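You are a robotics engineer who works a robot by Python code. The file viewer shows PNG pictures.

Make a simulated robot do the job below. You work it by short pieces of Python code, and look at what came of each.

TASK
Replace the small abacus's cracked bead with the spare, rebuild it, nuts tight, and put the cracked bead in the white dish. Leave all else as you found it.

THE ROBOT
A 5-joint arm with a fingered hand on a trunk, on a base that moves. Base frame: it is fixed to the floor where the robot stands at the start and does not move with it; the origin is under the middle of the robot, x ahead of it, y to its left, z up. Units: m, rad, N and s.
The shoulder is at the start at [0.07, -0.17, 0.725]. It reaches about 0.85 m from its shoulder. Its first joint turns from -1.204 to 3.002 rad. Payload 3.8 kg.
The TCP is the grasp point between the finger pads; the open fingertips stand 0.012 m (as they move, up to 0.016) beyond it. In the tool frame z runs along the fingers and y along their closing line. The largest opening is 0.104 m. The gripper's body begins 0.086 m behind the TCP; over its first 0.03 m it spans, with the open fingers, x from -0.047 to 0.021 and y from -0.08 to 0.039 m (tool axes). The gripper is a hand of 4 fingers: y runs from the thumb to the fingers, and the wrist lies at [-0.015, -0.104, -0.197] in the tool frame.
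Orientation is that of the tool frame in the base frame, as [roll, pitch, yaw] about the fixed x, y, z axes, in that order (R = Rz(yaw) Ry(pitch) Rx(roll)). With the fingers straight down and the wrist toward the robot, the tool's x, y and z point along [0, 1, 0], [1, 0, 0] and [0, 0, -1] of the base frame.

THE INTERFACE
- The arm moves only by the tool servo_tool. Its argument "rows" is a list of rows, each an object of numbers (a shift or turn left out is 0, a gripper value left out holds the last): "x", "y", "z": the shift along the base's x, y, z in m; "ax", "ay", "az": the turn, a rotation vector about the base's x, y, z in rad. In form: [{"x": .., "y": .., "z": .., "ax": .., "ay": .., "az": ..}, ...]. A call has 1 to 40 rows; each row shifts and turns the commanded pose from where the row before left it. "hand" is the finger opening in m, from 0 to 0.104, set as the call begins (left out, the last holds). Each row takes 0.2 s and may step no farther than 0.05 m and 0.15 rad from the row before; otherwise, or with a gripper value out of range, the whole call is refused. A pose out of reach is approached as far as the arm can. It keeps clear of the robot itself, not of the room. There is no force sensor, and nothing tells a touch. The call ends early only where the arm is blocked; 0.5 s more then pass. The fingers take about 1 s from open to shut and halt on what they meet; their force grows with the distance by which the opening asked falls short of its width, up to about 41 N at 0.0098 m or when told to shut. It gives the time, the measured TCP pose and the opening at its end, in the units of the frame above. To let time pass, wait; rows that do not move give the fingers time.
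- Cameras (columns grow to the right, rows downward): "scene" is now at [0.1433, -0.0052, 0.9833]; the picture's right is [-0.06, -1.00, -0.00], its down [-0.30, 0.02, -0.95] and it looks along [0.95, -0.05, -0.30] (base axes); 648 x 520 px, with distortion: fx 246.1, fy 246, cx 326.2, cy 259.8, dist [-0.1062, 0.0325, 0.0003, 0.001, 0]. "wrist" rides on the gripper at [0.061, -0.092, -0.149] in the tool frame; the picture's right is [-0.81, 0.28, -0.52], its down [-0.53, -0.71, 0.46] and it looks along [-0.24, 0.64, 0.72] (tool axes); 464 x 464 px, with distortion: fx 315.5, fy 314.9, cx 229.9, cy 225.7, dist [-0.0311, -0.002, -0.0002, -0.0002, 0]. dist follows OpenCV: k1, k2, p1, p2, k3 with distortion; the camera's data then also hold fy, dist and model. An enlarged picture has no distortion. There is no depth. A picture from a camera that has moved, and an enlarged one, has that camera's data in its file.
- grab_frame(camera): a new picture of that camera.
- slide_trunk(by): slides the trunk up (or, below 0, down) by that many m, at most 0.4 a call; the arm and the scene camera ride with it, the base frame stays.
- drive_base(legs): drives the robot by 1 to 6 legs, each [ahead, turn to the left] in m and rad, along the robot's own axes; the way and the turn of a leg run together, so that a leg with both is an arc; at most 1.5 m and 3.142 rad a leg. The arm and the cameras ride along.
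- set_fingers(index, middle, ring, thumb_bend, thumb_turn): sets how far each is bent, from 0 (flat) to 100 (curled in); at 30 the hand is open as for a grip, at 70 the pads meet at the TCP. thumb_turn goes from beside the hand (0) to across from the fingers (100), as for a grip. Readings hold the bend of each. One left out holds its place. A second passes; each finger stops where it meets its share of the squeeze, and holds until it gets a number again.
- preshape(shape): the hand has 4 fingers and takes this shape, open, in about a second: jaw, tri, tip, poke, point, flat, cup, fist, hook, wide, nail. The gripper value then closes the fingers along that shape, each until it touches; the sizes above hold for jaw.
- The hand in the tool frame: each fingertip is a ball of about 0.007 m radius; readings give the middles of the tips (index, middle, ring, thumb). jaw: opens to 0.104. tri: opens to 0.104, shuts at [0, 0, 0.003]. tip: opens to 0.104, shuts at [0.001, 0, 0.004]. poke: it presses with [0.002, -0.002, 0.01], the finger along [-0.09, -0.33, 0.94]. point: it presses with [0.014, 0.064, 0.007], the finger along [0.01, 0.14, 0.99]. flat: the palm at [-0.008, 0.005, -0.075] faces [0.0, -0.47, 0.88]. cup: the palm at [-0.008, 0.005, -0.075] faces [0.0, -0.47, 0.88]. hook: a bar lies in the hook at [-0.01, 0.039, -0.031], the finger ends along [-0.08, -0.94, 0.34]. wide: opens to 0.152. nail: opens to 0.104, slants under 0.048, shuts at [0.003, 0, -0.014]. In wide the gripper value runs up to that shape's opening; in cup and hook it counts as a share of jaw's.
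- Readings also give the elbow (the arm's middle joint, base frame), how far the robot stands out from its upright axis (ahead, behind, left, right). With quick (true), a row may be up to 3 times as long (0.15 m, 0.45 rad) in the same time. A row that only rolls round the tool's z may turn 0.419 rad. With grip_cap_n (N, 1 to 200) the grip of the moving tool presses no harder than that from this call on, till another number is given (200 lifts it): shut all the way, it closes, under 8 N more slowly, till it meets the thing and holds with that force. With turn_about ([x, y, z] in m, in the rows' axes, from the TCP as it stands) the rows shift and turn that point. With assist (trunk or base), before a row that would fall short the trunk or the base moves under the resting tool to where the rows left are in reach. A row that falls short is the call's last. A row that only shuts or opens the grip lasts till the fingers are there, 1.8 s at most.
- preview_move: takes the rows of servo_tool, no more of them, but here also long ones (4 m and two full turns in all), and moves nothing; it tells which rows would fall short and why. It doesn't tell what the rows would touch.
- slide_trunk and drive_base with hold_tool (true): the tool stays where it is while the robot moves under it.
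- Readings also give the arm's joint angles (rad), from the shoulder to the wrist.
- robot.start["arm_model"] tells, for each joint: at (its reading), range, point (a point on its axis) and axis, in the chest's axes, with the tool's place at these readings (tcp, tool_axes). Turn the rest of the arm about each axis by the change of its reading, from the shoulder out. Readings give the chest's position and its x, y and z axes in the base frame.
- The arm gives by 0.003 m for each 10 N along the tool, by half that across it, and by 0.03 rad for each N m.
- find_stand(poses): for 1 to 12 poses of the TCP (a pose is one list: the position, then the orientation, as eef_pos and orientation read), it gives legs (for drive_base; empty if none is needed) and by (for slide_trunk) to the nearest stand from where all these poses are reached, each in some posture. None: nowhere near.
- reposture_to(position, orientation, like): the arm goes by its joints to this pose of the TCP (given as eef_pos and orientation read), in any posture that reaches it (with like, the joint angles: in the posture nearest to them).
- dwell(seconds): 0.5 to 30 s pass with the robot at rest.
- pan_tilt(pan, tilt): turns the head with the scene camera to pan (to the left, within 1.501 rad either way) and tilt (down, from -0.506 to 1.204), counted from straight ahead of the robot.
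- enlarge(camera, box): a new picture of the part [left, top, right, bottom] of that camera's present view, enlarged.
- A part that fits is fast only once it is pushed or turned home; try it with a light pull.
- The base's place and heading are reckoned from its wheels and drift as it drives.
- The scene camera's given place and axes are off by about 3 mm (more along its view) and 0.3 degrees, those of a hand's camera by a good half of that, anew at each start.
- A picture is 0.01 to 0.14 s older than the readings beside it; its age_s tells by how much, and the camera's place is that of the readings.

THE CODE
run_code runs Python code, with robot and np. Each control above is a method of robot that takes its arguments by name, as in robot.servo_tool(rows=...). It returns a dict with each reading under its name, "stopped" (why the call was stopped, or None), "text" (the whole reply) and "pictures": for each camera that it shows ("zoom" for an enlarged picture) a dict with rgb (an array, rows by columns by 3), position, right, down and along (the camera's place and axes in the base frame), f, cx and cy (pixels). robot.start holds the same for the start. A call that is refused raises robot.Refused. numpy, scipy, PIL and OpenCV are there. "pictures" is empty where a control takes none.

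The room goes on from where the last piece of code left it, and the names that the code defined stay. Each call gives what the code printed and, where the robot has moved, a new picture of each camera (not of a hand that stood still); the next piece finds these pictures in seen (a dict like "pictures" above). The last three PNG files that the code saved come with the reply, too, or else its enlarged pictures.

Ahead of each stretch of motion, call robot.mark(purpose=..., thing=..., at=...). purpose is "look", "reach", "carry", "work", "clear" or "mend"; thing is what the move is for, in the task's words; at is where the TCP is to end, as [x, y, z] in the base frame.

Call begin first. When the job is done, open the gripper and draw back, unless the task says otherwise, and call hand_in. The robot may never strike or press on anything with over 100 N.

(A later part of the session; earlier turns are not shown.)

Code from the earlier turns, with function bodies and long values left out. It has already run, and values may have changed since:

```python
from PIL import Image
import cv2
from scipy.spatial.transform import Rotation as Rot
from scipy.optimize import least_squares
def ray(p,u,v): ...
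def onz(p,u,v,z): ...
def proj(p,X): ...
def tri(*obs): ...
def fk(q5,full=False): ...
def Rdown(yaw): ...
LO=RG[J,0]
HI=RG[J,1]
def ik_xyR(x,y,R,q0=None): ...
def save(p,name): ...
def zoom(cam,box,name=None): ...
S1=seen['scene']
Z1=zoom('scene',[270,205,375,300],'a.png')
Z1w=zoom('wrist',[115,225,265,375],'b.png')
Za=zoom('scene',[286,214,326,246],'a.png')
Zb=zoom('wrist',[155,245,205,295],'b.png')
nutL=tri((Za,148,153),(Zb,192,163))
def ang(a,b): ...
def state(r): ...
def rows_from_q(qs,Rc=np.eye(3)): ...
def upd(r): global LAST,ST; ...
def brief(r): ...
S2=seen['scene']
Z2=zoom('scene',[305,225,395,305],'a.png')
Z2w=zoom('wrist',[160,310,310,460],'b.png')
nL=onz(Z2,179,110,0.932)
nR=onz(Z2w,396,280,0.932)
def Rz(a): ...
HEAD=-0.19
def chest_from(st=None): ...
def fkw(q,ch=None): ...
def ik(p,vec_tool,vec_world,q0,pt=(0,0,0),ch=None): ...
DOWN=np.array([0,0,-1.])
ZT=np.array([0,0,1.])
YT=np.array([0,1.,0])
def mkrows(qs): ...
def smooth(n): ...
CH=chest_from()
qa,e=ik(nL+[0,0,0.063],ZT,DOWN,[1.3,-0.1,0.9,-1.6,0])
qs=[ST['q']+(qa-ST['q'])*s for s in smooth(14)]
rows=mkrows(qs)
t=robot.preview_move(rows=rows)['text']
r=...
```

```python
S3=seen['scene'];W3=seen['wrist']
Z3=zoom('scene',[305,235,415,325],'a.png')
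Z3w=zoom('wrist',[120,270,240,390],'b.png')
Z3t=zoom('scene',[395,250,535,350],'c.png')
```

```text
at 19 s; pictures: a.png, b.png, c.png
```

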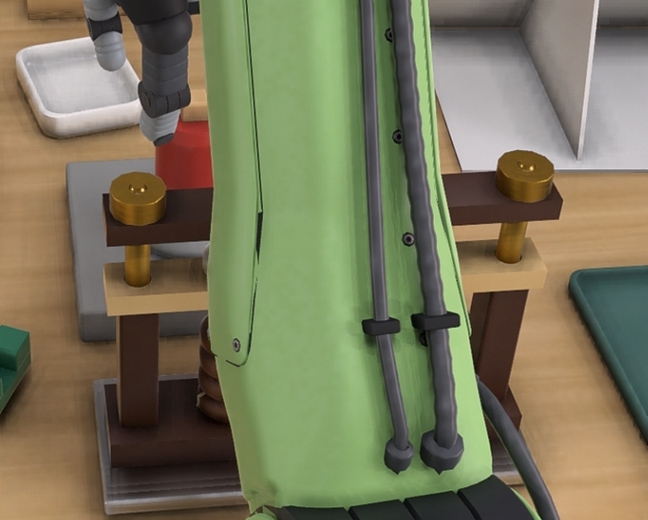

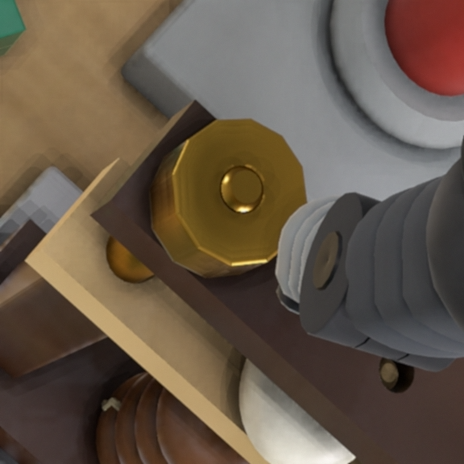

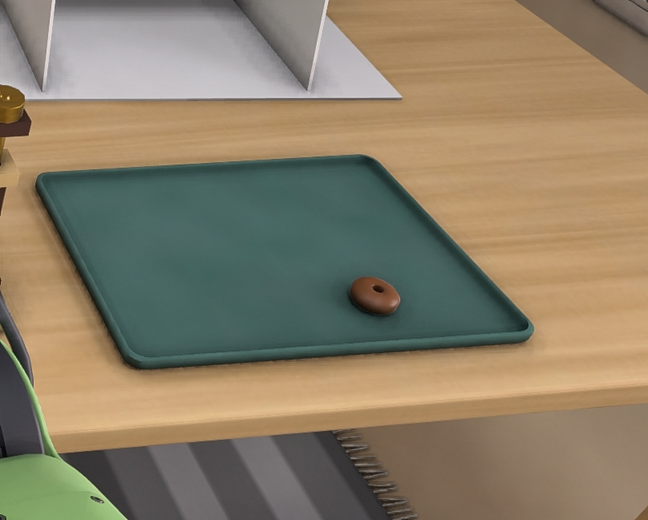

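```python
OBS=[
(Z1,'s',0,dict(NL=(170,99),H1=(260,123),H2=(347,127),H3=(435,132),BFL=(137,131),BFLb=(138,148),MFL=(144,203),MFLb=(145,220),WFL=(155,350),WFLb=(158,377),PFL=(140,398),PFR=(543,424))),
(Za,'s',0,dict(NL=(148,153),H1=(392,221),H2=(624,233),BFL=(60,234),BFLb=(63,289),MFL=(80,426),MFLb=(85,478),MBL=(106,366))),
(Zb,'w',0,dict(NL=(192,163),H1=(360,360),BFL=(36,203),BBL=(139,88))),
(Z1w,'w',0,dict(NL=(189,116),H1=(244,180),H2=(306,234),MFL=(111,154),PFL=(23,240),BBL=(172,90),BFL=(138,127))),
(Z2,'s',1,dict(NL=(179,110),H1=(301,133),BFL=(140,154),BFLb=(142,184),BBL=(136,124),MFL=(142,250),MFLb=(143,276),MBL=(138,216),WFL=(146,438),WFLb=(148,470))),
(Z2w,'w',1,dict(NR=(396,280),H3=(313,246),H2=(246,211),BFR=(398,319),MFR=(350,320))),
(Z3,'s',1,dict(NL=(137,185),NR=(526,162),BFL=(107,226),BFLb=(108,247),BBL=(103,195),BFR=(563,200),BFRb=(560,219),MFL=(106,296),MFR=(546,270))),
(Z3w,'w',1,dict(NL=(242,188),H1=(397,376),BFL=(91,215),BBL=(195,100),MFL=(26,260),MBL=(119,158))),
(W3,'w',1,dict(H2=(267,406),H3=(309,443),PFL=(73,378)))]
DN=dict(Ls=.095,Lr=.0465,Lb=.11,Wb=.011,zn=.932,zb=.921,zb0=.909,zm=.877,zm0=.866,Lw=.11,Ww=.02,zw=.785,zp=.763,Lp=.115,Wp=.035)
def mpts(d):
    g=type('g',(),d)
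    return dict(NL=(-g.Ls,0,g.zn),NR=(g.Ls,0,g.zn),H1=(-g.Lr,0,g.zb),H2=(0,0,g.zb),H3=(g.Lr,0,g.zb),BFL=(-g.Lb,-g.Wb,g.zb),BBL=(-g.Lb,g.Wb,g.zb),BFR=(g.Lb,-g.Wb,g.zb),BFLb=(-g.Lb,-g.Wb,g.zb0),BFRb=(g.Lb,-g.Wb,g.zb0),
      MFL=(-g.Lb,-g.Wb,g.zm),MBL=(-g.Lb,g.Wb,g.zm),MFR=(g.Lb,-g.Wb,g.zm),MFLb=(-g.Lb,-g.Wb,g.zm0),WFL=(-g.Lw,-g.Ww,g.zw),WFLb=(-g.Lw,-g.Ww,g.zp),PFL=(-g.Lp,-g.Wp,g.zp),PFR=(g.Lp,-g.Wp,g.zp))
def a2w(m,pose):
    x,y,a=pose;m=np.array(m,float);return np.array([x+m[1]*np.cos(a)+m[0]*np.sin(a),y+m[1]*np.sin(a)-m[0]*np.cos(a),m[2]])
def corr(p,off):
    B=np.array([p['right'],p['down'],p['along']]).T;U,_,V=np.linalg.svd(B);B=U@V
    q=dict(p);q['position']=np.array(p['position'])+B@off[:3];B2=B@Rot.from_rotvec(off[3:6]).as_matrix()
    q['right'],q['down'],q['along']=B2.T;return q
def ba(OBS,nst):
    keys=list(DN);n=len(keys);grp={}
    for o in OBS: grp.setdefault(tuple(np.round(o[0]['position'],4)),len(grp))
    def unpack(x): return dict(zip(keys,x[:n])),x[n:n+3*nst].reshape(-1,3),{'s':x[n+3*nst:n+3*nst+6],'w':x[n+3*nst+6:n+3*nst+12]},x[n+3*nst+12:].reshape(-1,6)
    def f(x,show=False):
        d,ps,off,nz=unpack(x);M=mpts(d);res=[]
        for p,c,s,ob in OBS:
            pc=corr(p,off[c]+nz[grp[tuple(np.round(p['position'],4))]]);rr=[]
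            for k,uv in ob.items():
                X=a2w(M[k],ps[s]);e=(proj(pc,X)-uv)/p['f']*np.linalg.norm(X-pc['position']);rr+=list(e)
            if show: print(c,s,np.round(np.array(rr)*1000,1))
            res+=list(np.array(rr)/0.0005)
        res+=list(off['s']/[.003,.003,.005,.005,.005,.005])+list(off['w']/[.0018,.0018,.003,.003,.003,.003])+list((nz/[.0004,.0004,.0004,.001,.001,.001]).ravel())
        return np.array(res)
    x0=np.r_[list(DN.values()),[.76,-.07,-.2]*nst,np.zeros(12),np.zeros(6*len(grp))]
    r=least_squares(f,x0,loss='soft_l1',x_scale=0.001);f(r.x,True)
    sd=np.sqrt(np.diag(np.linalg.inv(r.jac.T@r.jac)))
    return unpack(r.x),unpack(sd)
(D,PS,OFF,NZ),SD=ba(OBS,2)
print({k:round(v,4) for k,v in D.items()});print(PS,OFF);print(SD[1],SD[2],{k:round(v,4) for k,v in SD[0].items()})
print(a2w(mpts(D)['NL'],PS[1]),a2w(mpts(D)['NR'],PS[1]))
```

```text
s 0 [-0.5 -1.2  0.3  0.3  0.1  0.3 -0.2 -0.2 -0.6 -0.3 -0.2  0.5 -0.6 -0.2 -0.2  0.1  0.2 -0.5  0.  -0.8  0.2  0.2  0.1 -0.1]
s 0 [ 0.1 -0.5  0.2  0.1  0.1 -0.1  0.   1.3  0.4  0.2 -0.2  1.4 -0.3  0.4  0.6 -0.6]
w 0 [-0.9  1.2 -0.4  0.6  2.3 -1.6 -0.5  0.3]
w 0 [-0.7  0.6  0.2  0.6  0.  -0.7  2.3 -0.6 -0.1 -0.3 -0.6  0.3  2.2 -1. ]
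s 1 [ 0.  -0.2 -0.2 -0.3  0.7  2.3  0.1 -0.  -0.  -1.   0.3  1.  -0.  -0.5 -0.4 -1.6  0.2  0.5 -0.5  0.9]
w 1 [ 0.3 -0.5  0.  -0.3 -0.5 -0.1  0.4  0.2 -0.5  0.4]
s 1 [ 0.3 -0.  -0.1  0.3  0.2  0.7 -0.2 -0.6 -0.3 -2.  -0.2  0.2 -0.8 -0.4  1.   1.   0.3  0.1]
w 1 [-0.7  0.7 -0.4 -0.5  1.7 -0.5 -0.3 -0.3  1.2  0.1 -0.1 -0.3]
w 1 [-0.1  0.4  0.3  0.3  0.   0.2]
{'Ls': np.float64(0.0935), 'Lr': np.float64(0.0457), 'Lb': np.float64(0.1091), 'Wb': np.float64(0.0141), 'zn': np.float64(0.9409), 'zb': np.float64(0.9278), 'zb0': np.float64(0.9169), 'zm': np.float64(0.8842), 'zm0': np.float64(0.8731), 'Lw': np.float64(0.1087), 'Ww': np.float64(0.02), 'zw': np.float64(0.7894), 'zp': np.float64(0.77), 'Lp': np.float64(0.1144), 'Wp': np.float64(0.0416)}
[[ 0.7532 -0.0711 -0.1912]
 [ 0.7622 -0.064  -0.1862]] {'s': array([ 0.0004, -0.0002, -0.0025,  0.0042, -0.0022, -0.0039]), 'w': array([-0.0006,  0.0002, -0.0007, -0.0006, -0.0005,  0.0006])}
[[0.0027 0.002  0.0053]
 [0.0023 0.002  0.0038]] {'s': array([0.0022, 0.0025, 0.0033, 0.0042, 0.0032, 0.0025]), 'w': array([0.0017, 0.0016, 0.0026, 0.0022, 0.0022, 0.0025])} {'Ls': np.float64(0.0006), 'Lr': np.float64(0.0004), 'Lb': np.float64(0.0006), 'Wb': np.float64(0.0002), 'zn': np.float64(0.0029), 'zb': np.float64(0.0029), 'zb0': np.float64(0.0029), 'zm': np.float64(0.0031), 'zm0': np.float64(0.0031), 'Lw': np.float64(0.0007), 'Ww': np.float64(0.0014), 'zw': np.float64(0.0037), 'zp': np.float64(0.0036), 'Lp': np.float64(0.0007), 'Wp': np.float64(0.0006)}
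[0.7795 0.0279 0.9409] [ 0.7449 -0.1559  0.9409]
at 19 s; pictures: none, as the robot has not moved
```

```python
from PIL import ImageDraw
def show(p,name,box=None,s=2,gamma=0.7,pts=None,lines=None,grid=0):
    im=(255*(p['rgb']/255.)**gamma).astype(np.uint8);im=Image.fromarray(im)
    box=box or (0,0,im.width,im.height);im=im.crop(box);im=im.resize((int(im.width*s),int(im.height*s)),Image.BICUBIC);d=ImageDraw.Draw(im)
    tf=lambda uv:((uv[0]+.5-box[0])*s-.5,(uv[1]+.5-box[1])*s-.5)
    if grid:
        for x in range((box[0]//grid+1)*grid,box[2],grid): d.line([tf((x,box[1])),tf((x,box[1]+4))],fill=(0,255,255));d.text(tf((x+1,box[1]+4)),str(x),fill=(0,255,255))
        for y in range((box[1]//grid+1)*grid,box[3],grid): d.line([tf((box[0],y)),tf((box[0]+4,y))],fill=(0,255,255));d.text(tf((box[0]+5,y)),str(y),fill=(0,255,255))
    for uv in (pts if pts is not None else []):
        x,y=tf(uv);d.line([x-4,y,x+4,y],fill=(0,255,0));d.line([x,y-4,x,y+4],fill=(0,255,0))
    for L in (lines or []):
        d.line([tf(a) for a in L],fill=(0,255,255))
    im.save(name)
show(Z3w,'a.png',(0,60,340,330),s=2.5,grid=20)
show(Zb,'b.png',(0,60,300,330),s=2.5,grid=20)
show(Z2w,'c.png',(220,180,440,400),s=3,grid=20)
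```

```text
at 19 s; pictures: a.png, b.png, c.png
```

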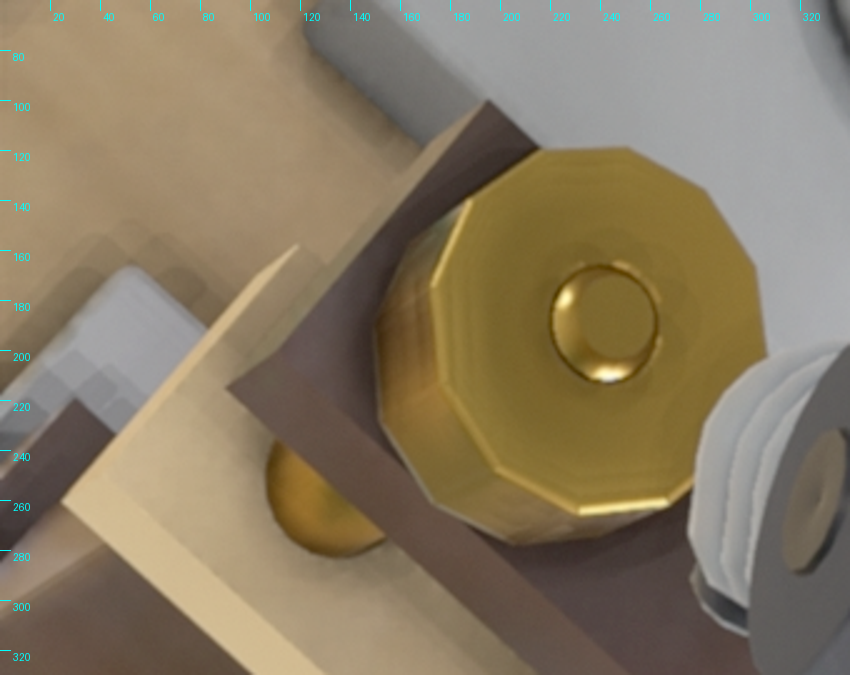

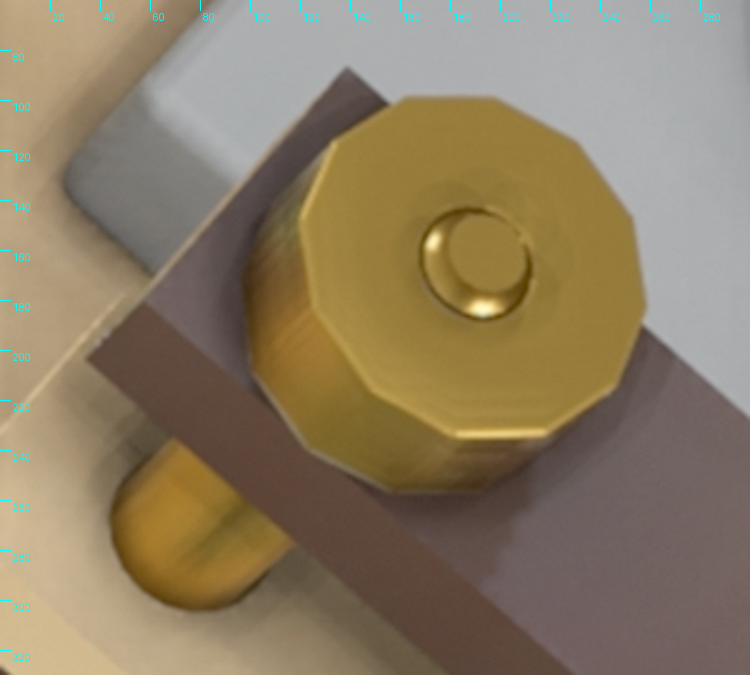

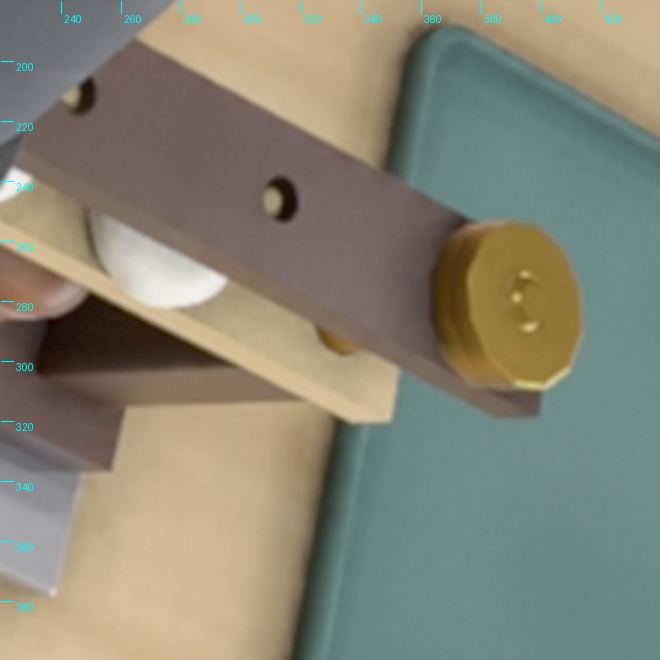

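```python
OBS[2]=(Zb,'w',0,dict(NL=(190,165.5),H1=(360,360),BFLb=(35,203),BFL=(58,181),BBL=(139,87)))
OBS[3]=(Z1w,'w',0,dict(NL=(188,117),H1=(244,180),H2=(306,234),MFLb=(111,154),BBL=(172,90),BFLb=(138,127)))
OBS[5]=(Z2w,'w',1,dict(NR=(394.5,280.5),H3=(313,246),H2=(245.5,211),BFR=(399,318.5),BFRb=(385,318.5),MFR=(350,320)))
OBS[7]=(Z3w,'w',1,dict(NL=(241,189),H1=(397,376),BFLb=(91,215),BFL=(110,201),BBL=(195,100),MFLb=(25,259),MFL=(41,247),MBL=(119,158)))
OBS[8]=(W3,'w',1,dict(H2=(267,406),H3=(309,443)))
OBS[1][3]['NL']=(148,156)
(D,PS,OFF,NZ),SD=ba(OBS,2)
print({k:round(float(v),4) for k,v in D.items()});print(PS,OFF);print(SD[1],SD[2],{k:round(float(v),4) for k,v in SD[0].items()})
print(a2w(mpts(D)['NL'],PS[1]),a2w(mpts(D)['NR'],PS[1]))
Z3f=zoom('wrist',[180,190,300,370],'b.png')
Z3s=zoom('scene',[305,215,360,285],'a.png')
tips=ST['p']+np.array(LAST['fingertips'])@ST['R'].T
show(Z3f,'b.png',s=1.5,pts=proj(corr(Z3f,OFF['w']),tips));show(Z3s,'a.png',s=1.5,pts=proj(corr(Z3s,OFF['s']),tips))
```

```text
s 0 [-0.5 -0.4  0.2  0.3 -0.   0.4 -0.2  0.  -0.6 -1.1 -0.1  0.4 -0.5 -1.1  0.  -0.   0.2 -0.5 -0.  -1.1  0.3 -0.2  0.2  0.4]
s 0 [ 0.1 -0.3  0.1  0.2 -0.   0.  -0.   0.4  0.5  0.  -0.1  0.6 -0.1  0.3  0.2  0.2]
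w 0 [ 0.1  0.  -0.  -0.   0.   0.   0.  -0.3 -0.3  0.2]
w 0 [ 0.5 -0.7  0.6 -0.  -0.1 -0.8 -0.   0.8 -0.3  0.1 -0.3  0.7]
s 1 [ 0.2  0.5 -0.1 -0.4  0.5  1.4 -0.2 -0.3  0.  -0.3  0.1  0.1 -0.1 -0.7 -0.2 -0.7  0.3  0.5 -0.4  0.7]
w 1 [ 0.3  0.3  0.   0.1 -0.  -0.3 -0.1 -0.1  0.   0.1 -0.3 -0.3]
s 1 [ 0.5  1.1  0.   1.7 -0.1  0.1 -0.5 -0.6 -0.2 -0.6 -0.1 -0.3 -0.8 -0.1  0.8  0.5  0.5 -0.3]
w 1 [ 0.1  0.   0.  -1.1 -0.2 -0.2  0.1 -0.3 -0.2  0.1  0.1  0.2  0.1  0.3  0.1 -0. ]
w 1 [-0.1  0.1 -0.   0.5]
{'Ls': 0.0935, 'Lr': 0.0457, 'Lb': 0.1094, 'Wb': 0.0126, 'zn': 0.9389, 'zb': 0.9267, 'zb0': 0.915, 'zm': 0.883, 'zm0': 0.871, 'Lw': 0.1091, 'Ww': 0.0199, 'zw': 0.788, 'zp': 0.7689, 'Lp': 0.1145, 'Wp': 0.0413}
[[ 0.754  -0.0718 -0.2063]
 [ 0.763  -0.065  -0.1952]] {'s': array([-0.0011, -0.0002, -0.0009,  0.0046,  0.0006,  0.0011]), 'w': array([-0.0002,  0.0004, -0.0005, -0.    , -0.0017, -0.0013])}
[[0.0026 0.002  0.0051]
 [0.0022 0.002  0.0037]] {'s': array([0.0022, 0.0025, 0.0032, 0.0042, 0.0031, 0.0023]), 'w': array([0.0016, 0.0017, 0.0025, 0.0022, 0.0024, 0.0027])} {'Ls': 0.0006, 'Lr': 0.0003, 'Lb': 0.0006, 'Wb': 0.0002, 'zn': 0.0028, 'zb': 0.0028, 'zb0': 0.0029, 'zm': 0.003, 'zm0': 0.0031, 'Lw': 0.0007, 'Ww': 0.0018, 'zw': 0.0038, 'zp': 0.004, 'Lp': 0.0009, 'Wp': 0.0023}
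[0.7811 0.0267 0.9389] [ 0.7449 -0.1568  0.9389]
at 19 s; pictures: b.png, a.png
```

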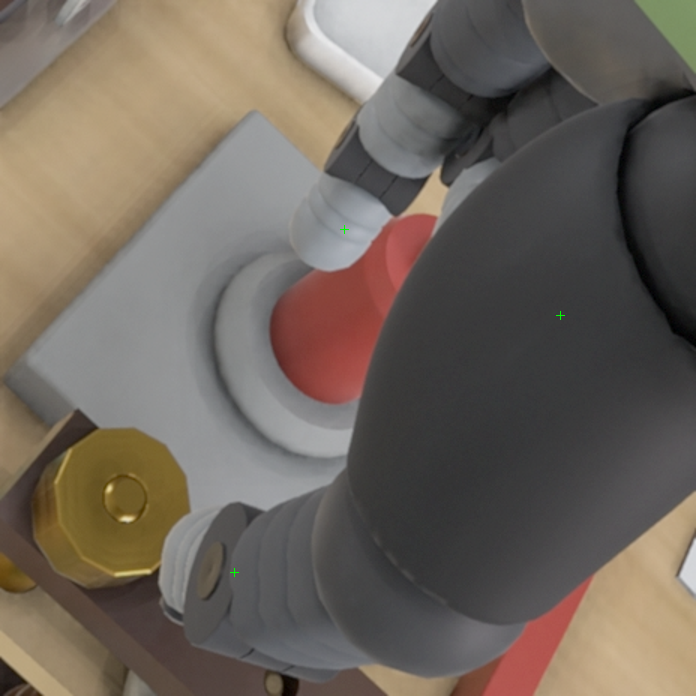

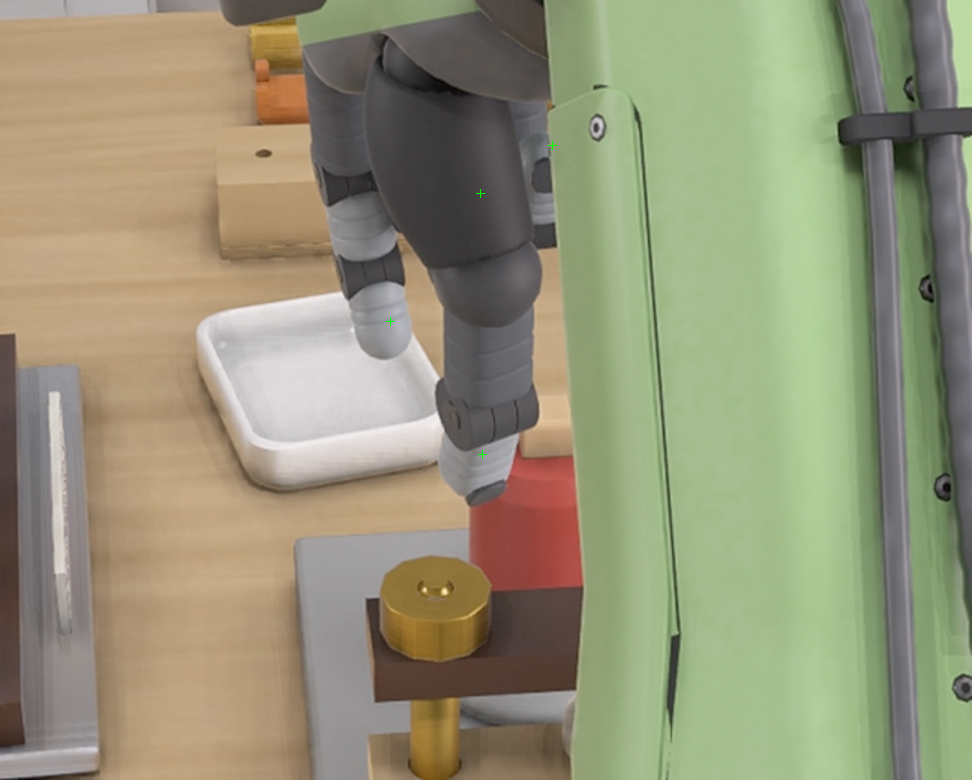

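```python
def offaxis(q):
    P,R=fkw(q);Jm=[]
    for k in range(5):
        dq=q.copy();dq[k]+=1e-5;P2,R2=fkw(dq);Jm.append(np.r_[(P2-P)/1e-5,Rot.from_matrix(R2@R.T).as_rotvec()/1e-5])
    U,s,V=np.linalg.svd(np.array(Jm).T);n=U[:,-1];return n/np.linalg.norm(n[3:])
n=offaxis(ST['q']);print(n)
for a in (-0.1,-0.06,-0.04,-0.03,-0.02,-0.01,0,0.01,0.02,0.03,0.04,0.06,0.1):
    w=a*n[3:];print(a,robot.preview_move(rows=[dict(ax=w[0],ay=w[1],az=w[2])])['text'][:150].replace('\n',' '))
CH=chest_from()
G=np.array([0.0005,-0.001,0.0045])
pL=a2w((-D['Ls'],0,D['zb']+0.008),PS[1])
q=ST['q']
for psi in range(-50,51,10):
    a=np.radians(psi);q,e=ik(pL,YT,[np.cos(a),np.sin(a),0],q,G);P,R=fkw(q)
    print(psi,q,round(e,5),'tilt',np.degrees(np.arcsin(R[2,0])).round(1),robot.preview_move(rows=mkrows(np.linspace(ST['q'],q,12)))['text'][:110].replace('\n',' '))
```

```text
[-0.1715  1.5173 -0.1754 -0.8286  0.0028 -0.5599]
-0.1 would fall short: row 1 (row 1: the arm can't take that pose from this posture; short by 0.001 m and 0.105 rad; no clear posture reaches the last pose
-0.06 would fall short: row 1 (row 1: the arm can't take that pose from this posture; short by 0.001 m and 0.052 rad; no clear posture reaches the last pose
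-0.04 every row is in reach fingertips at the last pose, as now bent (base frame): [[0.818, 0.027, 0.991], [0.784, 0.014, 1.042], [0.783, -0.003, 1.05], [0.
-0.03 every row is in reach fingertips at the last pose, as now bent (base frame): [[0.818, 0.027, 0.991], [0.784, 0.014, 1.042], [0.782, -0.002, 1.05], [0.
-0.02 every row is in reach fingertips at the last pose, as now bent (base frame): [[0.818, 0.026, 0.991], [0.784, 0.014, 1.042], [0.782, -0.002, 1.051], [0
-0.01 every row is in reach fingertips at the last pose, as now bent (base frame): [[0.818, 0.026, 0.991], [0.784, 0.015, 1.042], [0.782, -0.001, 1.051], [0
0 every row is in reach fingertips at the last pose, as now bent (base frame): [[0.818, 0.026, 0.991], [0.784, 0.015, 1.042], [0.782, -0.001, 1.051], [0
0.01 every row is in reach fingertips at the last pose, as now bent (base frame): [[0.818, 0.026, 0.991], [0.784, 0.016, 1.042], [0.782, 0.0, 1.051], [0.75
0.02 every row is in reach fingertips at the last pose, as now bent (base frame): [[0.818, 0.026, 0.991], [0.784, 0.016, 1.042], [0.782, 0.0, 1.051], [0.75
0.03 every row is in reach fingertips at the last pose, as now bent (base frame): [[0.818, 0.025, 0.991], [0.784, 0.016, 1.042], [0.782, 0.001, 1.052], [0.
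0.04 every row is in reach fingertips at the last pose, as now bent (base frame): [[0.818, 0.025, 0.991], [0.784, 0.017, 1.042], [0.781, 0.001, 1.052], [0.
0.06 would fall short: row 1 (row 1: the arm can't take that pose from this posture; short by 0.001 m and 0.052 rad; the last pose is in reach with the tru
0.1 would fall short: row 1 (row 1: the arm can't take that pose from this posture; short by 0.001 m and 0.105 rad; the last pose is in reach with the tru
-50 [ 0.5521 -0.1385  1.9417 -1.4234  1.0212] 0.0 tilt 53.7 every row is in reach fingertips at the last pose, as now bent (base frame): [[0.799, 0.002, 0.934], [0.742, -
-40 [ 0.7185 -0.1281  1.8173 -1.6658  0.7701] 0.0 tilt 36.9 every row is in reach fingertips at the last pose, as now bent (base frame): [[0.803, 0.006, 0.934], [0.753, -
-30 [ 0.8178 -0.1297  1.7055 -1.7649  0.5448] 0.0 tilt 25.6 every row is in reach fingertips at the last pose, as now bent (base frame): [[0.807, 0.01, 0.934], [0.762, 0.
-20 [ 0.8813 -0.1366  1.6193 -1.8088  0.3325] 0.0 tilt 16.9 every row is in reach fingertips at the last pose, as now bent (base frame): [[0.809, 0.015, 0.934], [0.769, 0
-10 [ 0.9217 -0.1466  1.5589 -1.8272  0.1269] 0.0 tilt 9.5 every row is in reach fingertips at the last pose, as now bent (base frame): [[0.811, 0.02, 0.935], [0.774, 0.
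0 [ 0.9439 -0.1587  1.5242 -1.8326 -0.0761] 0.0 tilt 2.7 every row is in reach fingertips at the last pose, as now bent (base frame): [[0.811, 0.026, 0.935], [0.777, 0
10 [ 0.9494 -0.1727  1.5157 -1.83   -0.2799] 0.0 tilt -3.9 every row is in reach fingertips at the last pose, as now bent (base frame): [[0.81, 0.031, 0.935], [0.778, 0.
20 [ 0.9375 -0.1883  1.5354 -1.8201 -0.4884] 0.0 tilt -10.9 every row is in reach fingertips at the last pose, as now bent (base frame): [[0.809, 0.036, 0.935], [0.777, 0
30 [ 0.9046 -0.2062  1.5869 -1.7983 -0.7074] 0.0 tilt -18.7 every row is in reach fingertips at the last pose, as now bent (base frame): [[0.807, 0.041, 0.935], [0.773, 0
40 [ 0.8407 -0.2282  1.6781 -1.7493 -0.9496] 0.0 tilt -28.6 every row is in reach fingertips at the last pose, as now bent (base frame): [[0.804, 0.046, 0.935], [0.767, 0
50 [ 0.7067 -0.2644  1.8307 -1.6078 -1.2616] 0.0 tilt -44.2 every row is in reach fingertips at the last pose, as now bent (base frame): [[0.8, 0.05, 0.935], [0.756, 0.04
at 19 s; pictures: scene, wrist
```

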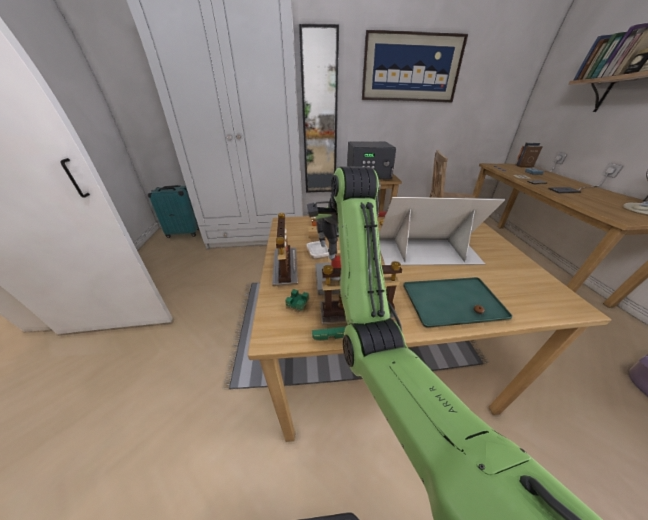

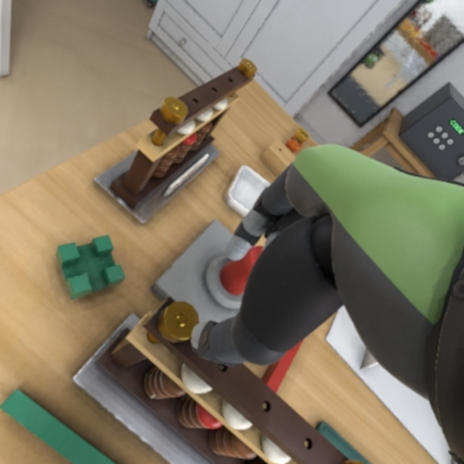

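```python
from scipy.interpolate import interp1d
def retime(qs,vp=0.03,vr=0.12,ramp=2):
    qs=np.array(qs);Ts=[fk(q) for q in qs];s=[0]
    for A,B,qa,qb in zip(Ts[:-1],Ts[1:],qs[:-1],qs[1:]):
        s.append(s[-1]+max(np.linalg.norm(B[:3,3]-A[:3,3])/vp,Rot.from_matrix(B[:3,:3]@A[:3,:3].T).magnitude()/vr,np.abs(qb-qa).max()/0.2,1e-9))
    s=np.array(s);n=max(1,int(np.ceil(s[-1]+ramp-0.5)))
    w=np.array([min(1,(i+1)/(ramp+1),(n-i)/(ramp+1)) for i in range(n)])
    while s[-1]/w.sum()*w.max()>1.001:
        n+=1;w=np.array([min(1,(i+1)/(ramp+1),(n-i)/(ramp+1)) for i in range(n)])
    t=np.r_[0,np.cumsum(w)]/w.sum()*s[-1];t[-1]=s[-1]
    return interp1d(s,qs,axis=0)(t)
def offerr():
    n=offaxis(ST['q'])[3:];out=[]
    for sg in (1,-1):
        lo,hi=0.0,0.11
        for i in range(6):
            m=(lo+hi)/2;w=sg*m*n
            if robot.preview_move(rows=[dict(ax=w[0],ay=w[1],az=w[2])])['text'].startswith('every'): lo=m
            else: hi=m
        out.append((lo+hi)/2)
    return (out[1]-out[0])/2,n,out
def run(qs,hand=None,cap=None,vp=0.03,vr=0.12,ramp=2,fix=None,quiet=False,pre=True,pad=0):
    qq=retime(qs,vp,vr,ramp);rows=mkrows(qq)
    if fix is not None:
        for k,a in zip(['ax','ay','az'],fix): rows[0][k]+=float(a)
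    rows=[{}]*pad+rows
    assert len(rows)<=40,len(rows)
    if pre:
        t=robot.preview_move(rows=rows)['text']
        if not t.startswith('every'): raise Exception(t)
    kw={}
    if hand is not None: kw['hand']=float(hand)
    if cap is not None: kw['grip_cap_n']=cap
    want=fkw(qq[-1])
    r=upd(robot.servo_tool(rows=rows,**kw))
    err=(ST['p']-want[0])*1000;er=Rot.from_matrix(ST['R']@want[1].T).as_rotvec()
    if not quiet: print('t',r['time'],'n',len(rows),'stop',r['stopped'],'p',ST['p'],'err mm',err.round(1),'rad',er.round(3),'op',r['opening'],'bend',r['bend'])
    if r['stopped']: raise Exception(r['text'])
    return r
def grip(w,cap=None):
    kw={} if cap is None else dict(grip_cap_n=cap)
    r=upd(robot.servo_tool(rows=[{}],hand=float(w),**kw));print('t',r['time'],'grip',w,'stop',r['stopped'],'p',ST['p'],'op',r['opening'],'bend',r['bend'],'tips',r['fingertips'][0],r['fingertips'][3]);return r
def sync():
    global CH
    CH=chest_from();return ST['q'].copy()
def hdir(deg): a=np.radians(deg);return np.array([np.cos(a),np.sin(a),0])
def line(q,p0,p1,vt,w0,w1,pt,n=8):
    out=[]
    for s in np.linspace(0,1,n+1)[1:]:
        q,e=ik(np.array(p0)*(1-s)+np.array(p1)*s,vt,np.array(w0)*(1-s)+np.array(w1)*s,q,pt);assert e<3e-4,(e,q);out.append(q)
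    return out
def jl(qa,qb,n=10): return list(np.linspace(qa,qb,n+1)[1:])
def zoomat(cam,X,half,name=None,pics=None):
    p=(pics or LAST['pictures'] or seen)[cam];c=proj(p,X);f=p['f'];h=half*f/np.linalg.norm(np.array(X)-p['position'])
    H,W=p['rgb'].shape[:2];hx=h*W/H
    c=np.clip(c,[hx,h],[W-hx,H-h])
    return zoom(cam,[c[0]-hx,c[1]-h,c[0]+hx,c[1]+h],name)
def cz(cam,X,half,name=None):
    p=robot.grab_frame(camera=cam)['pictures'];return corr(zoomat(cam,X,half,name,p),OFF[cam[0]])
print(offerr())
q=sync()
qa,e=ik(pL+[0,0,0.018],YT,hdir(-30),q,G)
qs=[q]+jl(q,qa)+line(qa,pL+[0,0,0.018],pL,YT,hdir(-30),hdir(-30),G)
robot.mark(purpose='reach',thing='left nut',at=list(map(float,fkw(qs[-1])[0])))
run(qs,vp=0.015)
def tipsw(): return ST['p']+np.array(LAST['fingertips'])@ST['R'].T
A=cz('scene',pL,0.045);B=cz('wrist',pL,0.045)
mp=[*tipsw()[[0,3]],a2w(mpts(D)['NL'],PS[1])]
show(A,'a.png',s=1.3,pts=proj(A,mp));show(B,'b.png',s=1.3,pts=proj(B,mp))
```

```text
(0.0, array([-0.8286,  0.0028, -0.5599]), [0.050703125, 0.050703125])
t 21.1 n 10 stop None p [0.7794 0.0235 0.9371] err mm [-1.4 -0.7 -1.5] rad [-0.001 -0.002  0.001] op 0.0447 bend [52.0, 93.0, 95.0, 53.0, 100.0]
at 21 s; pictures: scene, wrist, a.png, b.png
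```

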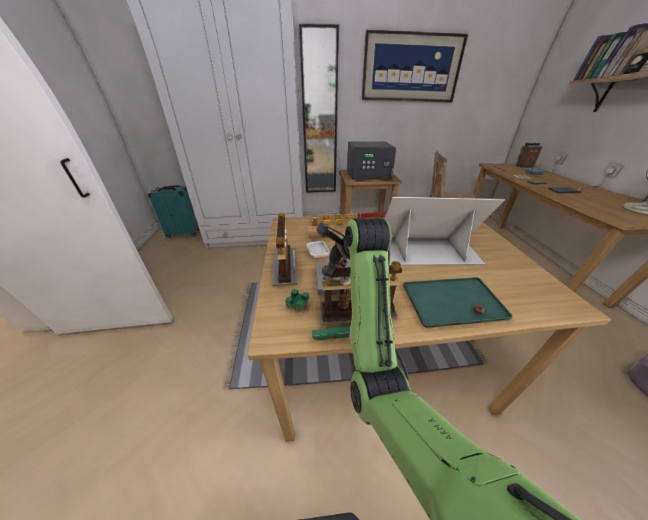

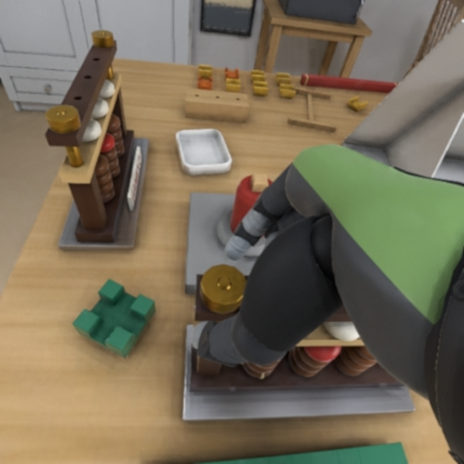

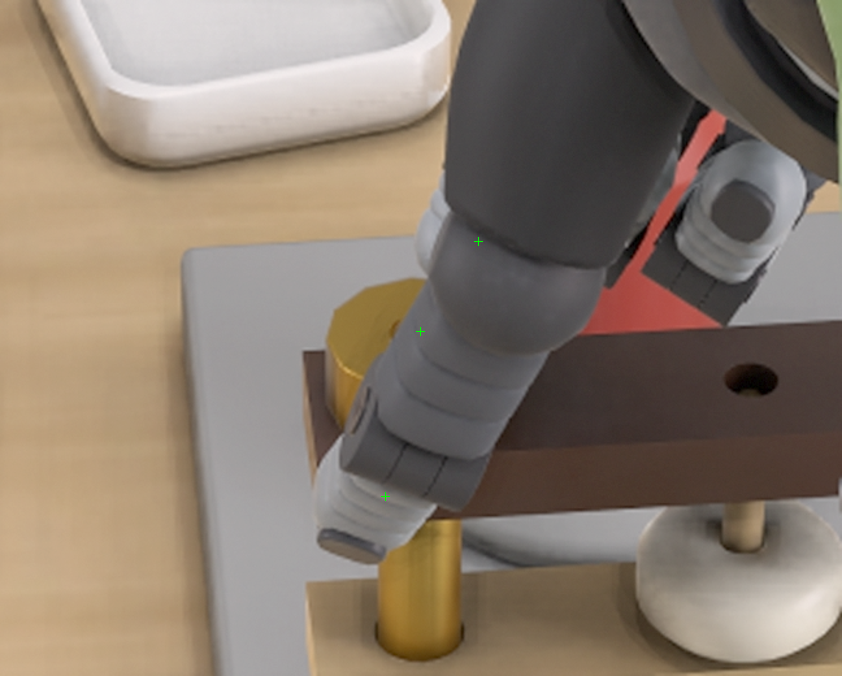

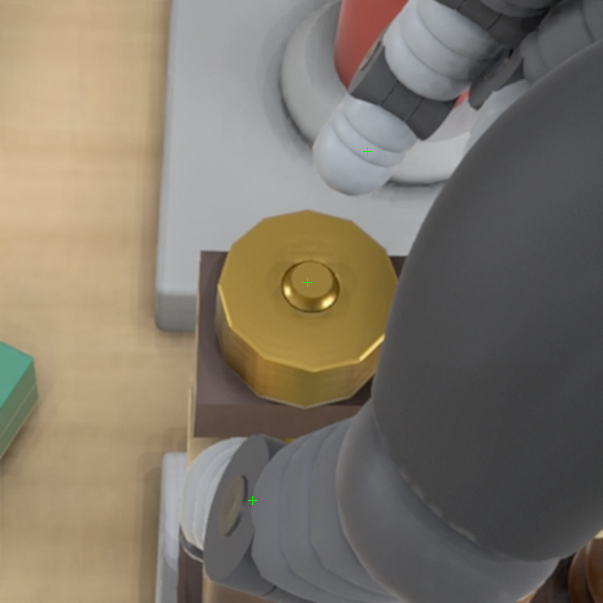

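```python
r=robot.grab_frame(camera='wrist');print(r.keys(),r.get('eef_pos'))
def read():
    r=robot.grab_frame(camera='wrist')
    if 'eef_pos' in r: upd(r)
    return r
read();print(ST['p'],(ST['p']+ST['R']@G-pL)*1000)
robot.mark(purpose='work',thing='left nut',at=list(map(float,ST['p'])))
grip(0,cap=12)
A=cz('scene',pL,0.045);B=cz('wrist',pL,0.045)
mp=[*tipsw()[[0,3]],a2w(mpts(D)['NL'],PS[1])]
show(A,'a.png',s=1.3,pts=proj(A,mp));show(B,'b.png',s=1.3,pts=proj(B,mp))
print((tipsw()[[0,3]]-pL)*1000)
```

```text
dict_keys(['stopped', 'text', 'taken', 'pictures']) None
[0.7794 0.0235 0.9371] [-1.4055 -0.6613 -1.4905]
t 23.0 grip 0 stop None p [0.7797 0.0226 0.9372] op 0.0212 bend [62.0, 96.0, 98.0, 61.0, 100.0] tips [0.0, 0.0153, 0.0046] [0.0001, -0.0181, 0.0021]
[[ 12.8133 -10.0551  -1.6587]
 [-16.6226   5.7696   0.5608]]
at 23 s; pictures: scene, wrist, a.png, b.png
```

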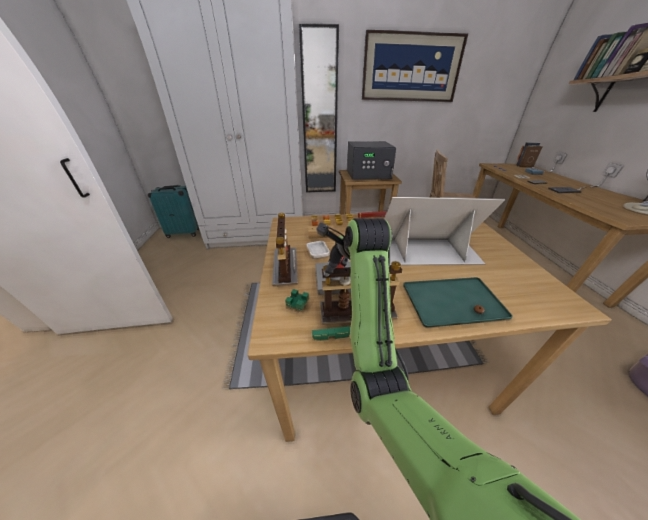

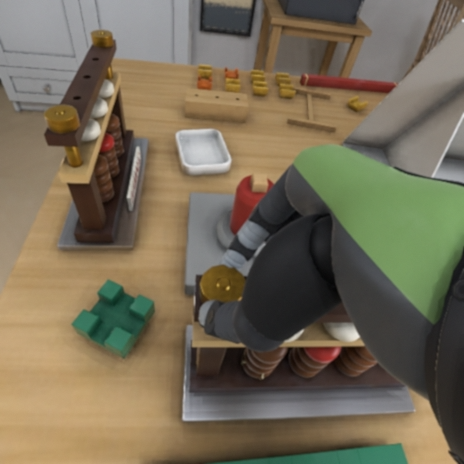

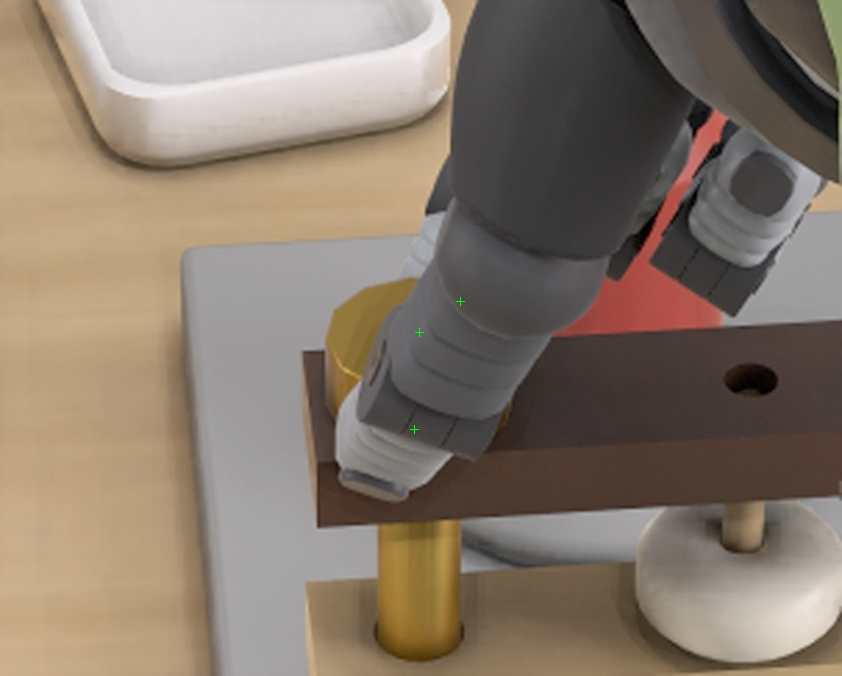

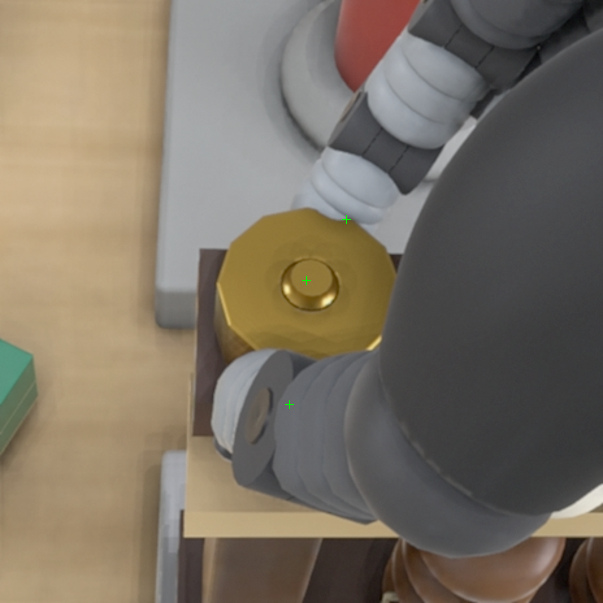

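```python
def arc(q,p0,p1,a0,a1,pt,n=16):
    out=[]
    for s in np.linspace(0,1,n+1)[1:]:
        q,e=ik(np.array(p0)*(1-s)+np.array(p1)*s,YT,hdir(a0+(a1-a0)*s),q,pt);assert e<3e-4,(e,q);out.append(q)
    return out
def yawnow(): y=ST['R'][:,1];return np.degrees(np.arctan2(y[1],y[0]))
q=sync();Ge=ST['R'].T@(pL-ST['p']);print(Ge,yawnow())
qs=[q]+arc(q,pL,pL+[0,0,0.0005],yawnow(),38,G*0.5+Ge*0.5)
d0=(fkw(qs[1])[0]-fkw(qs[0])[0]);print(d0)
# blend the pivot from where the nut now lies in the hand
qs=[q];n=16;a0=yawnow()
for s in np.linspace(0,1,n+1)[1:]:
    qq,e=ik(pL+[0,0,0.0005*s],YT,hdir(a0+(38-a0)*s),qs[-1],Ge*(1-0.5*s)+G*0.5*s);qs.append(qq)
robot.mark(purpose='work',thing='left nut',at=list(map(float,fkw(qs[-1])[0])))
run(qs,vr=0.11)
def nutpoly(c,z,ph,r=0.0128): return [np.r_[c[:2]+r*hdir(ph+30*k)[:2],z] for k in range(13)]
A=cz('scene',pL,0.03);B=cz('wrist',pL,0.03)
mp=[*tipsw()[[0,3]],a2w(mpts(D)['NL'],PS[1])]
show(A,'a.png',s=1.3,pts=proj(A,mp));show(B,'b.png',s=1.3,pts=proj(B,mp))
print((tipsw()[[0,3]]-pL)*1000)
```

```text
[ 0.0028 -0.0008  0.0041] -29.960939145795205
[0.0009 0.0009 0.001 ]
t 26.6 n 16 stop None p [0.7824 0.0278 0.9408] err mm [0.8 0.2 1. ] rad [0.001 0.007 0.001] op 0.0204 bend [64.0, 100.0, 100.0, 60.0, 100.0]
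[[ 13.7106   8.976    2.127 ]
 [-14.7808 -11.249    2.0414]]
at 27 s; pictures: scene, wrist, a.png, b.png
```

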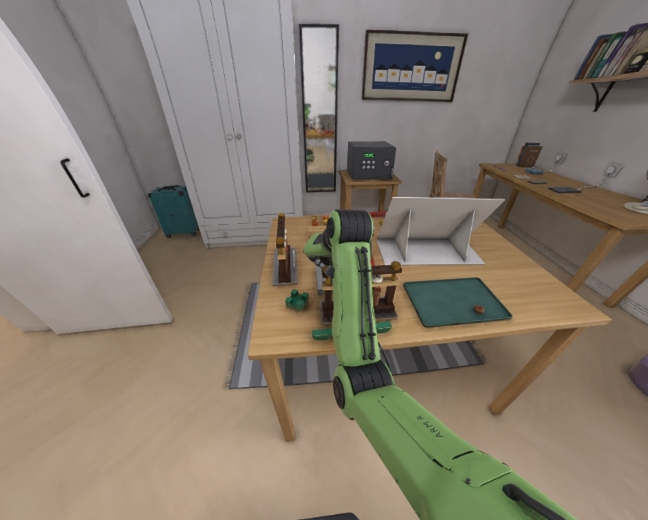

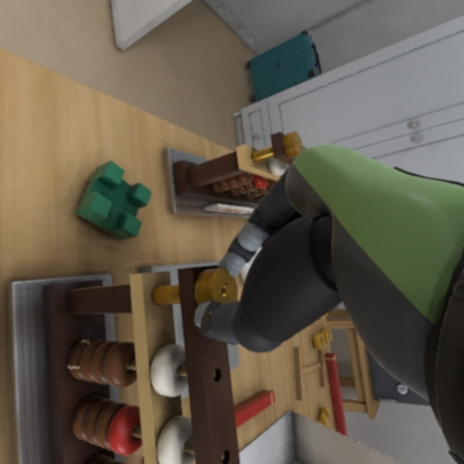

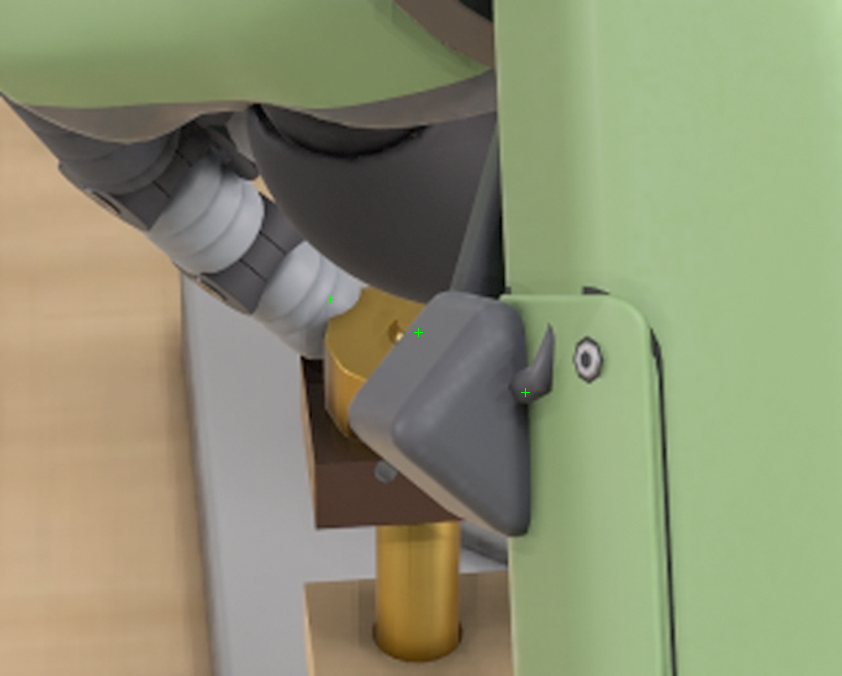

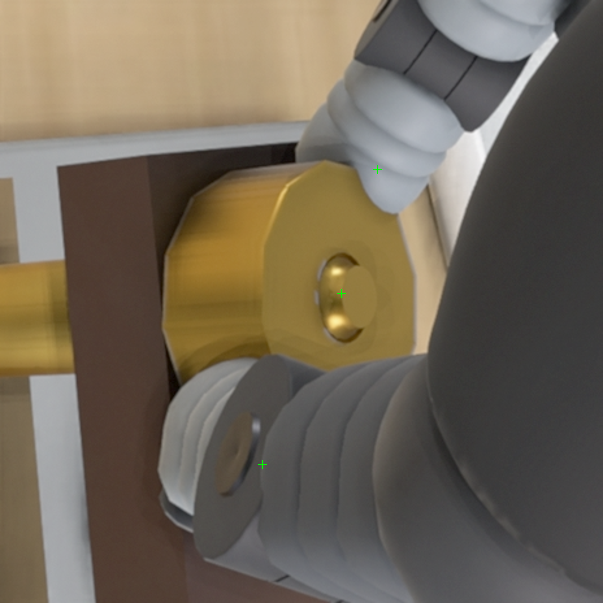

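```python
from scipy.ndimage import gaussian_filter,map_coordinates
from scipy.optimize import minimize
def nutfit(p,c,z,r=0.0128,name=None,h=0.012):
    im=p['rgb'].astype(float);gx=np.stack([gaussian_filter(im[...,k],1.3,order=(0,1)) for k in range(3)]);gy=np.stack([gaussian_filter(im[...,k],1.3,order=(1,0)) for k in range(3)])
    gold=(im[...,0]>1.15*im[...,2]+25)&(im[...,1]>1.3*im[...,2]+8)&(im[...,0]>1.12*im[...,1]);goldd=cv2.dilate(gold.astype(np.uint8),np.ones((7,7)))
    ts=np.linspace(0.08,0.92,8)[None,:,None]
    def sc(x):
        cc=np.array([c[0]+x[0]*1e-3,c[1]+x[1]*1e-3]);tot=0
        V=np.array(nutpoly(cc,z+x[2]*1e-3,x[3]*5,r+x[4]*2e-4));tocam=p['position'][:2]-cc
        for dz in (0,-h):
            U=proj(p,V+[0,0,dz]);a,b=U[:-1],U[1:];ok=np.ones(12,bool) if dz==0 else (((V[:-1,:2]+V[1:,:2])/2-cc)@tocam>0)
            t=(b-a);L=np.linalg.norm(t,axis=1);nn=np.stack([t[:,1],-t[:,0]],1)/L[:,None];P=a[:,None]+(b-a)[:,None]*ts
            co=[P[...,1],P[...,0]]
            g=np.sqrt(sum((map_coordinates(gx[k],co,order=1)*nn[:,0:1]+map_coordinates(gy[k],co,order=1)*nn[:,1:2])**2 for k in range(3)))*map_coordinates(goldd,co,order=0)
            tot+=(np.sqrt(g)*ok[:,None]).sum()
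        return -tot
    res=[]
    for ph in range(0,6):
        for dz in (-0.7,0.7):
            x0=np.array([0,0,dz,ph,0.]);rr=minimize(sc,x0,method='Nelder-Mead',options=dict(initial_simplex=np.vstack([x0,x0+np.eye(5)*0.7]),xatol=.02,fatol=.05));res.append((rr.fun,rr.x))
    res.sort(key=lambda a:a[0]);x=res[0][1];cc=np.array(c[:2])+x[:2]*1e-3;zz=z+x[2]*1e-3;rr=r+x[4]*2e-4
    if name: V=np.array(nutpoly(cc,zz,x[3]*5,rr));show(p,name,s=1.3,pts=list(proj(p,V))+list(proj(p,V-[0,0,h])))
    return dict(c=cc,z=round(zz,4),ph=round(x[3]*5%30,1),r=round(rr,5),top=[(round(-a),round(b[3]*5%30)) for a,b in res[:5]])
print(nutfit(corr(Z3w,OFF['w']),pL,D['zn'],name='a.png'))
print(nutfit(B,pL,D['zn'],name='b.png'))
```

```text
{'c': array([0.7839, 0.0253]), 'z': np.float64(0.9323), 'ph': np.float64(19.1), 'r': np.float64(0.01389), 'top': [(584, 19), (580, 19), (579, 19), (578, 19), (574, 18)]}
{'c': array([0.7803, 0.0267]), 'z': np.float64(0.9396), 'ph': np.float64(20.9), 'r': np.float64(0.01315), 'top': [(334, 21), (332, 22), (330, 21), (324, 18), (318, 17)]}
at 27 s; pictures: a.png, b.png
```

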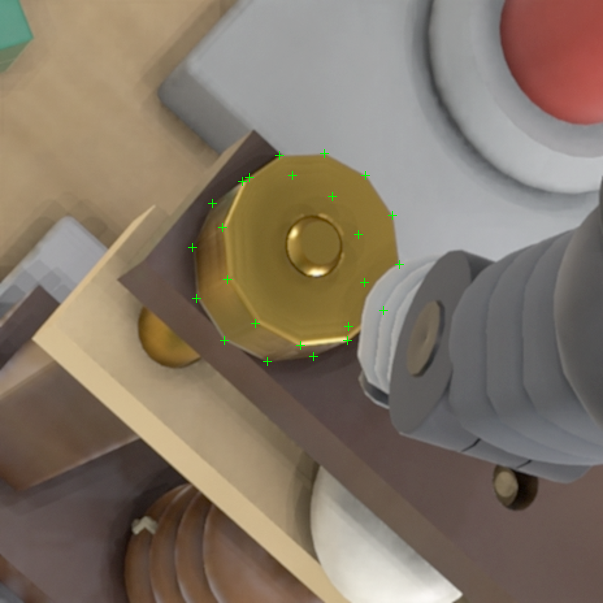

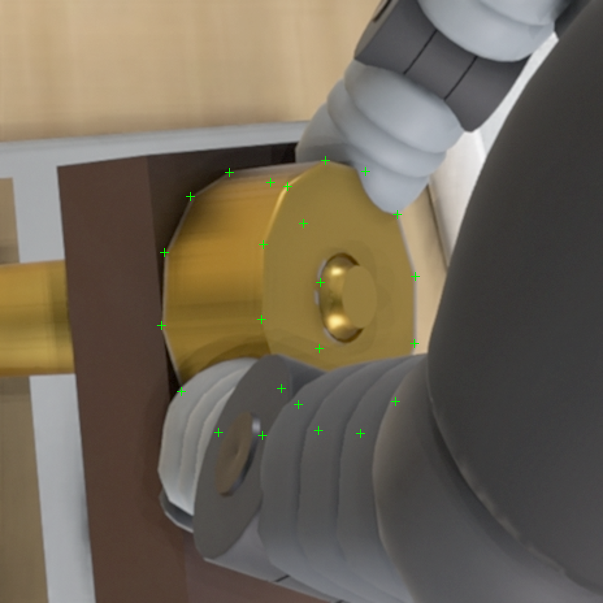

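```python
PIC={}
PIC['s1end']=B
robot.mark(purpose='work',thing='left nut',at=[0.780,0.024,0.938])
grip(0.04)
q=sync();pc=ST['p']+ST['R']@G
qs=[q]+arc(q,pc,pL+[0.0005,0.0005,0.001],yawnow(),-30,G)
run(qs,vr=0.145,ramp=1)
B=cz('wrist',pL,0.03);PIC['s2start']=B;A=cz('scene',pL,0.03)
print(nutfit(B,pL,D['zn'],name='b.png'));save(A,'a.png')
print((tipsw()[[0,3]]-pL)*1000)
```

```text
t 28.0 grip 0.04 stop None p [0.7813 0.0298 0.9414] op 0.04 bend [55.0, 94.0, 95.0, 55.0, 100.0] tips [0.0008, 0.0274, 0.0041] [0.0005, -0.0278, 0.0038]
t 30.9 n 12 stop None p [0.7817 0.0237 0.9403] err mm [ 0.4 -1.   0.7] rad [0.    0.    0.005] op 0.04 bend [54.0, 93.0, 95.0, 55.0, 100.0]
{'c': array([0.782 , 0.0257]), 'z': np.float64(0.9385), 'ph': np.float64(21.8), 'r': np.float64(0.01358), 'top': [(526, 22), (522, 22), (505, 22), (502, 23), (491, 21)]}
[[ 25.5839 -14.4539   2.1801]
 [-22.5577  12.5568   2.3516]]
at 31 s; pictures: scene, wrist, b.png, a.png
```

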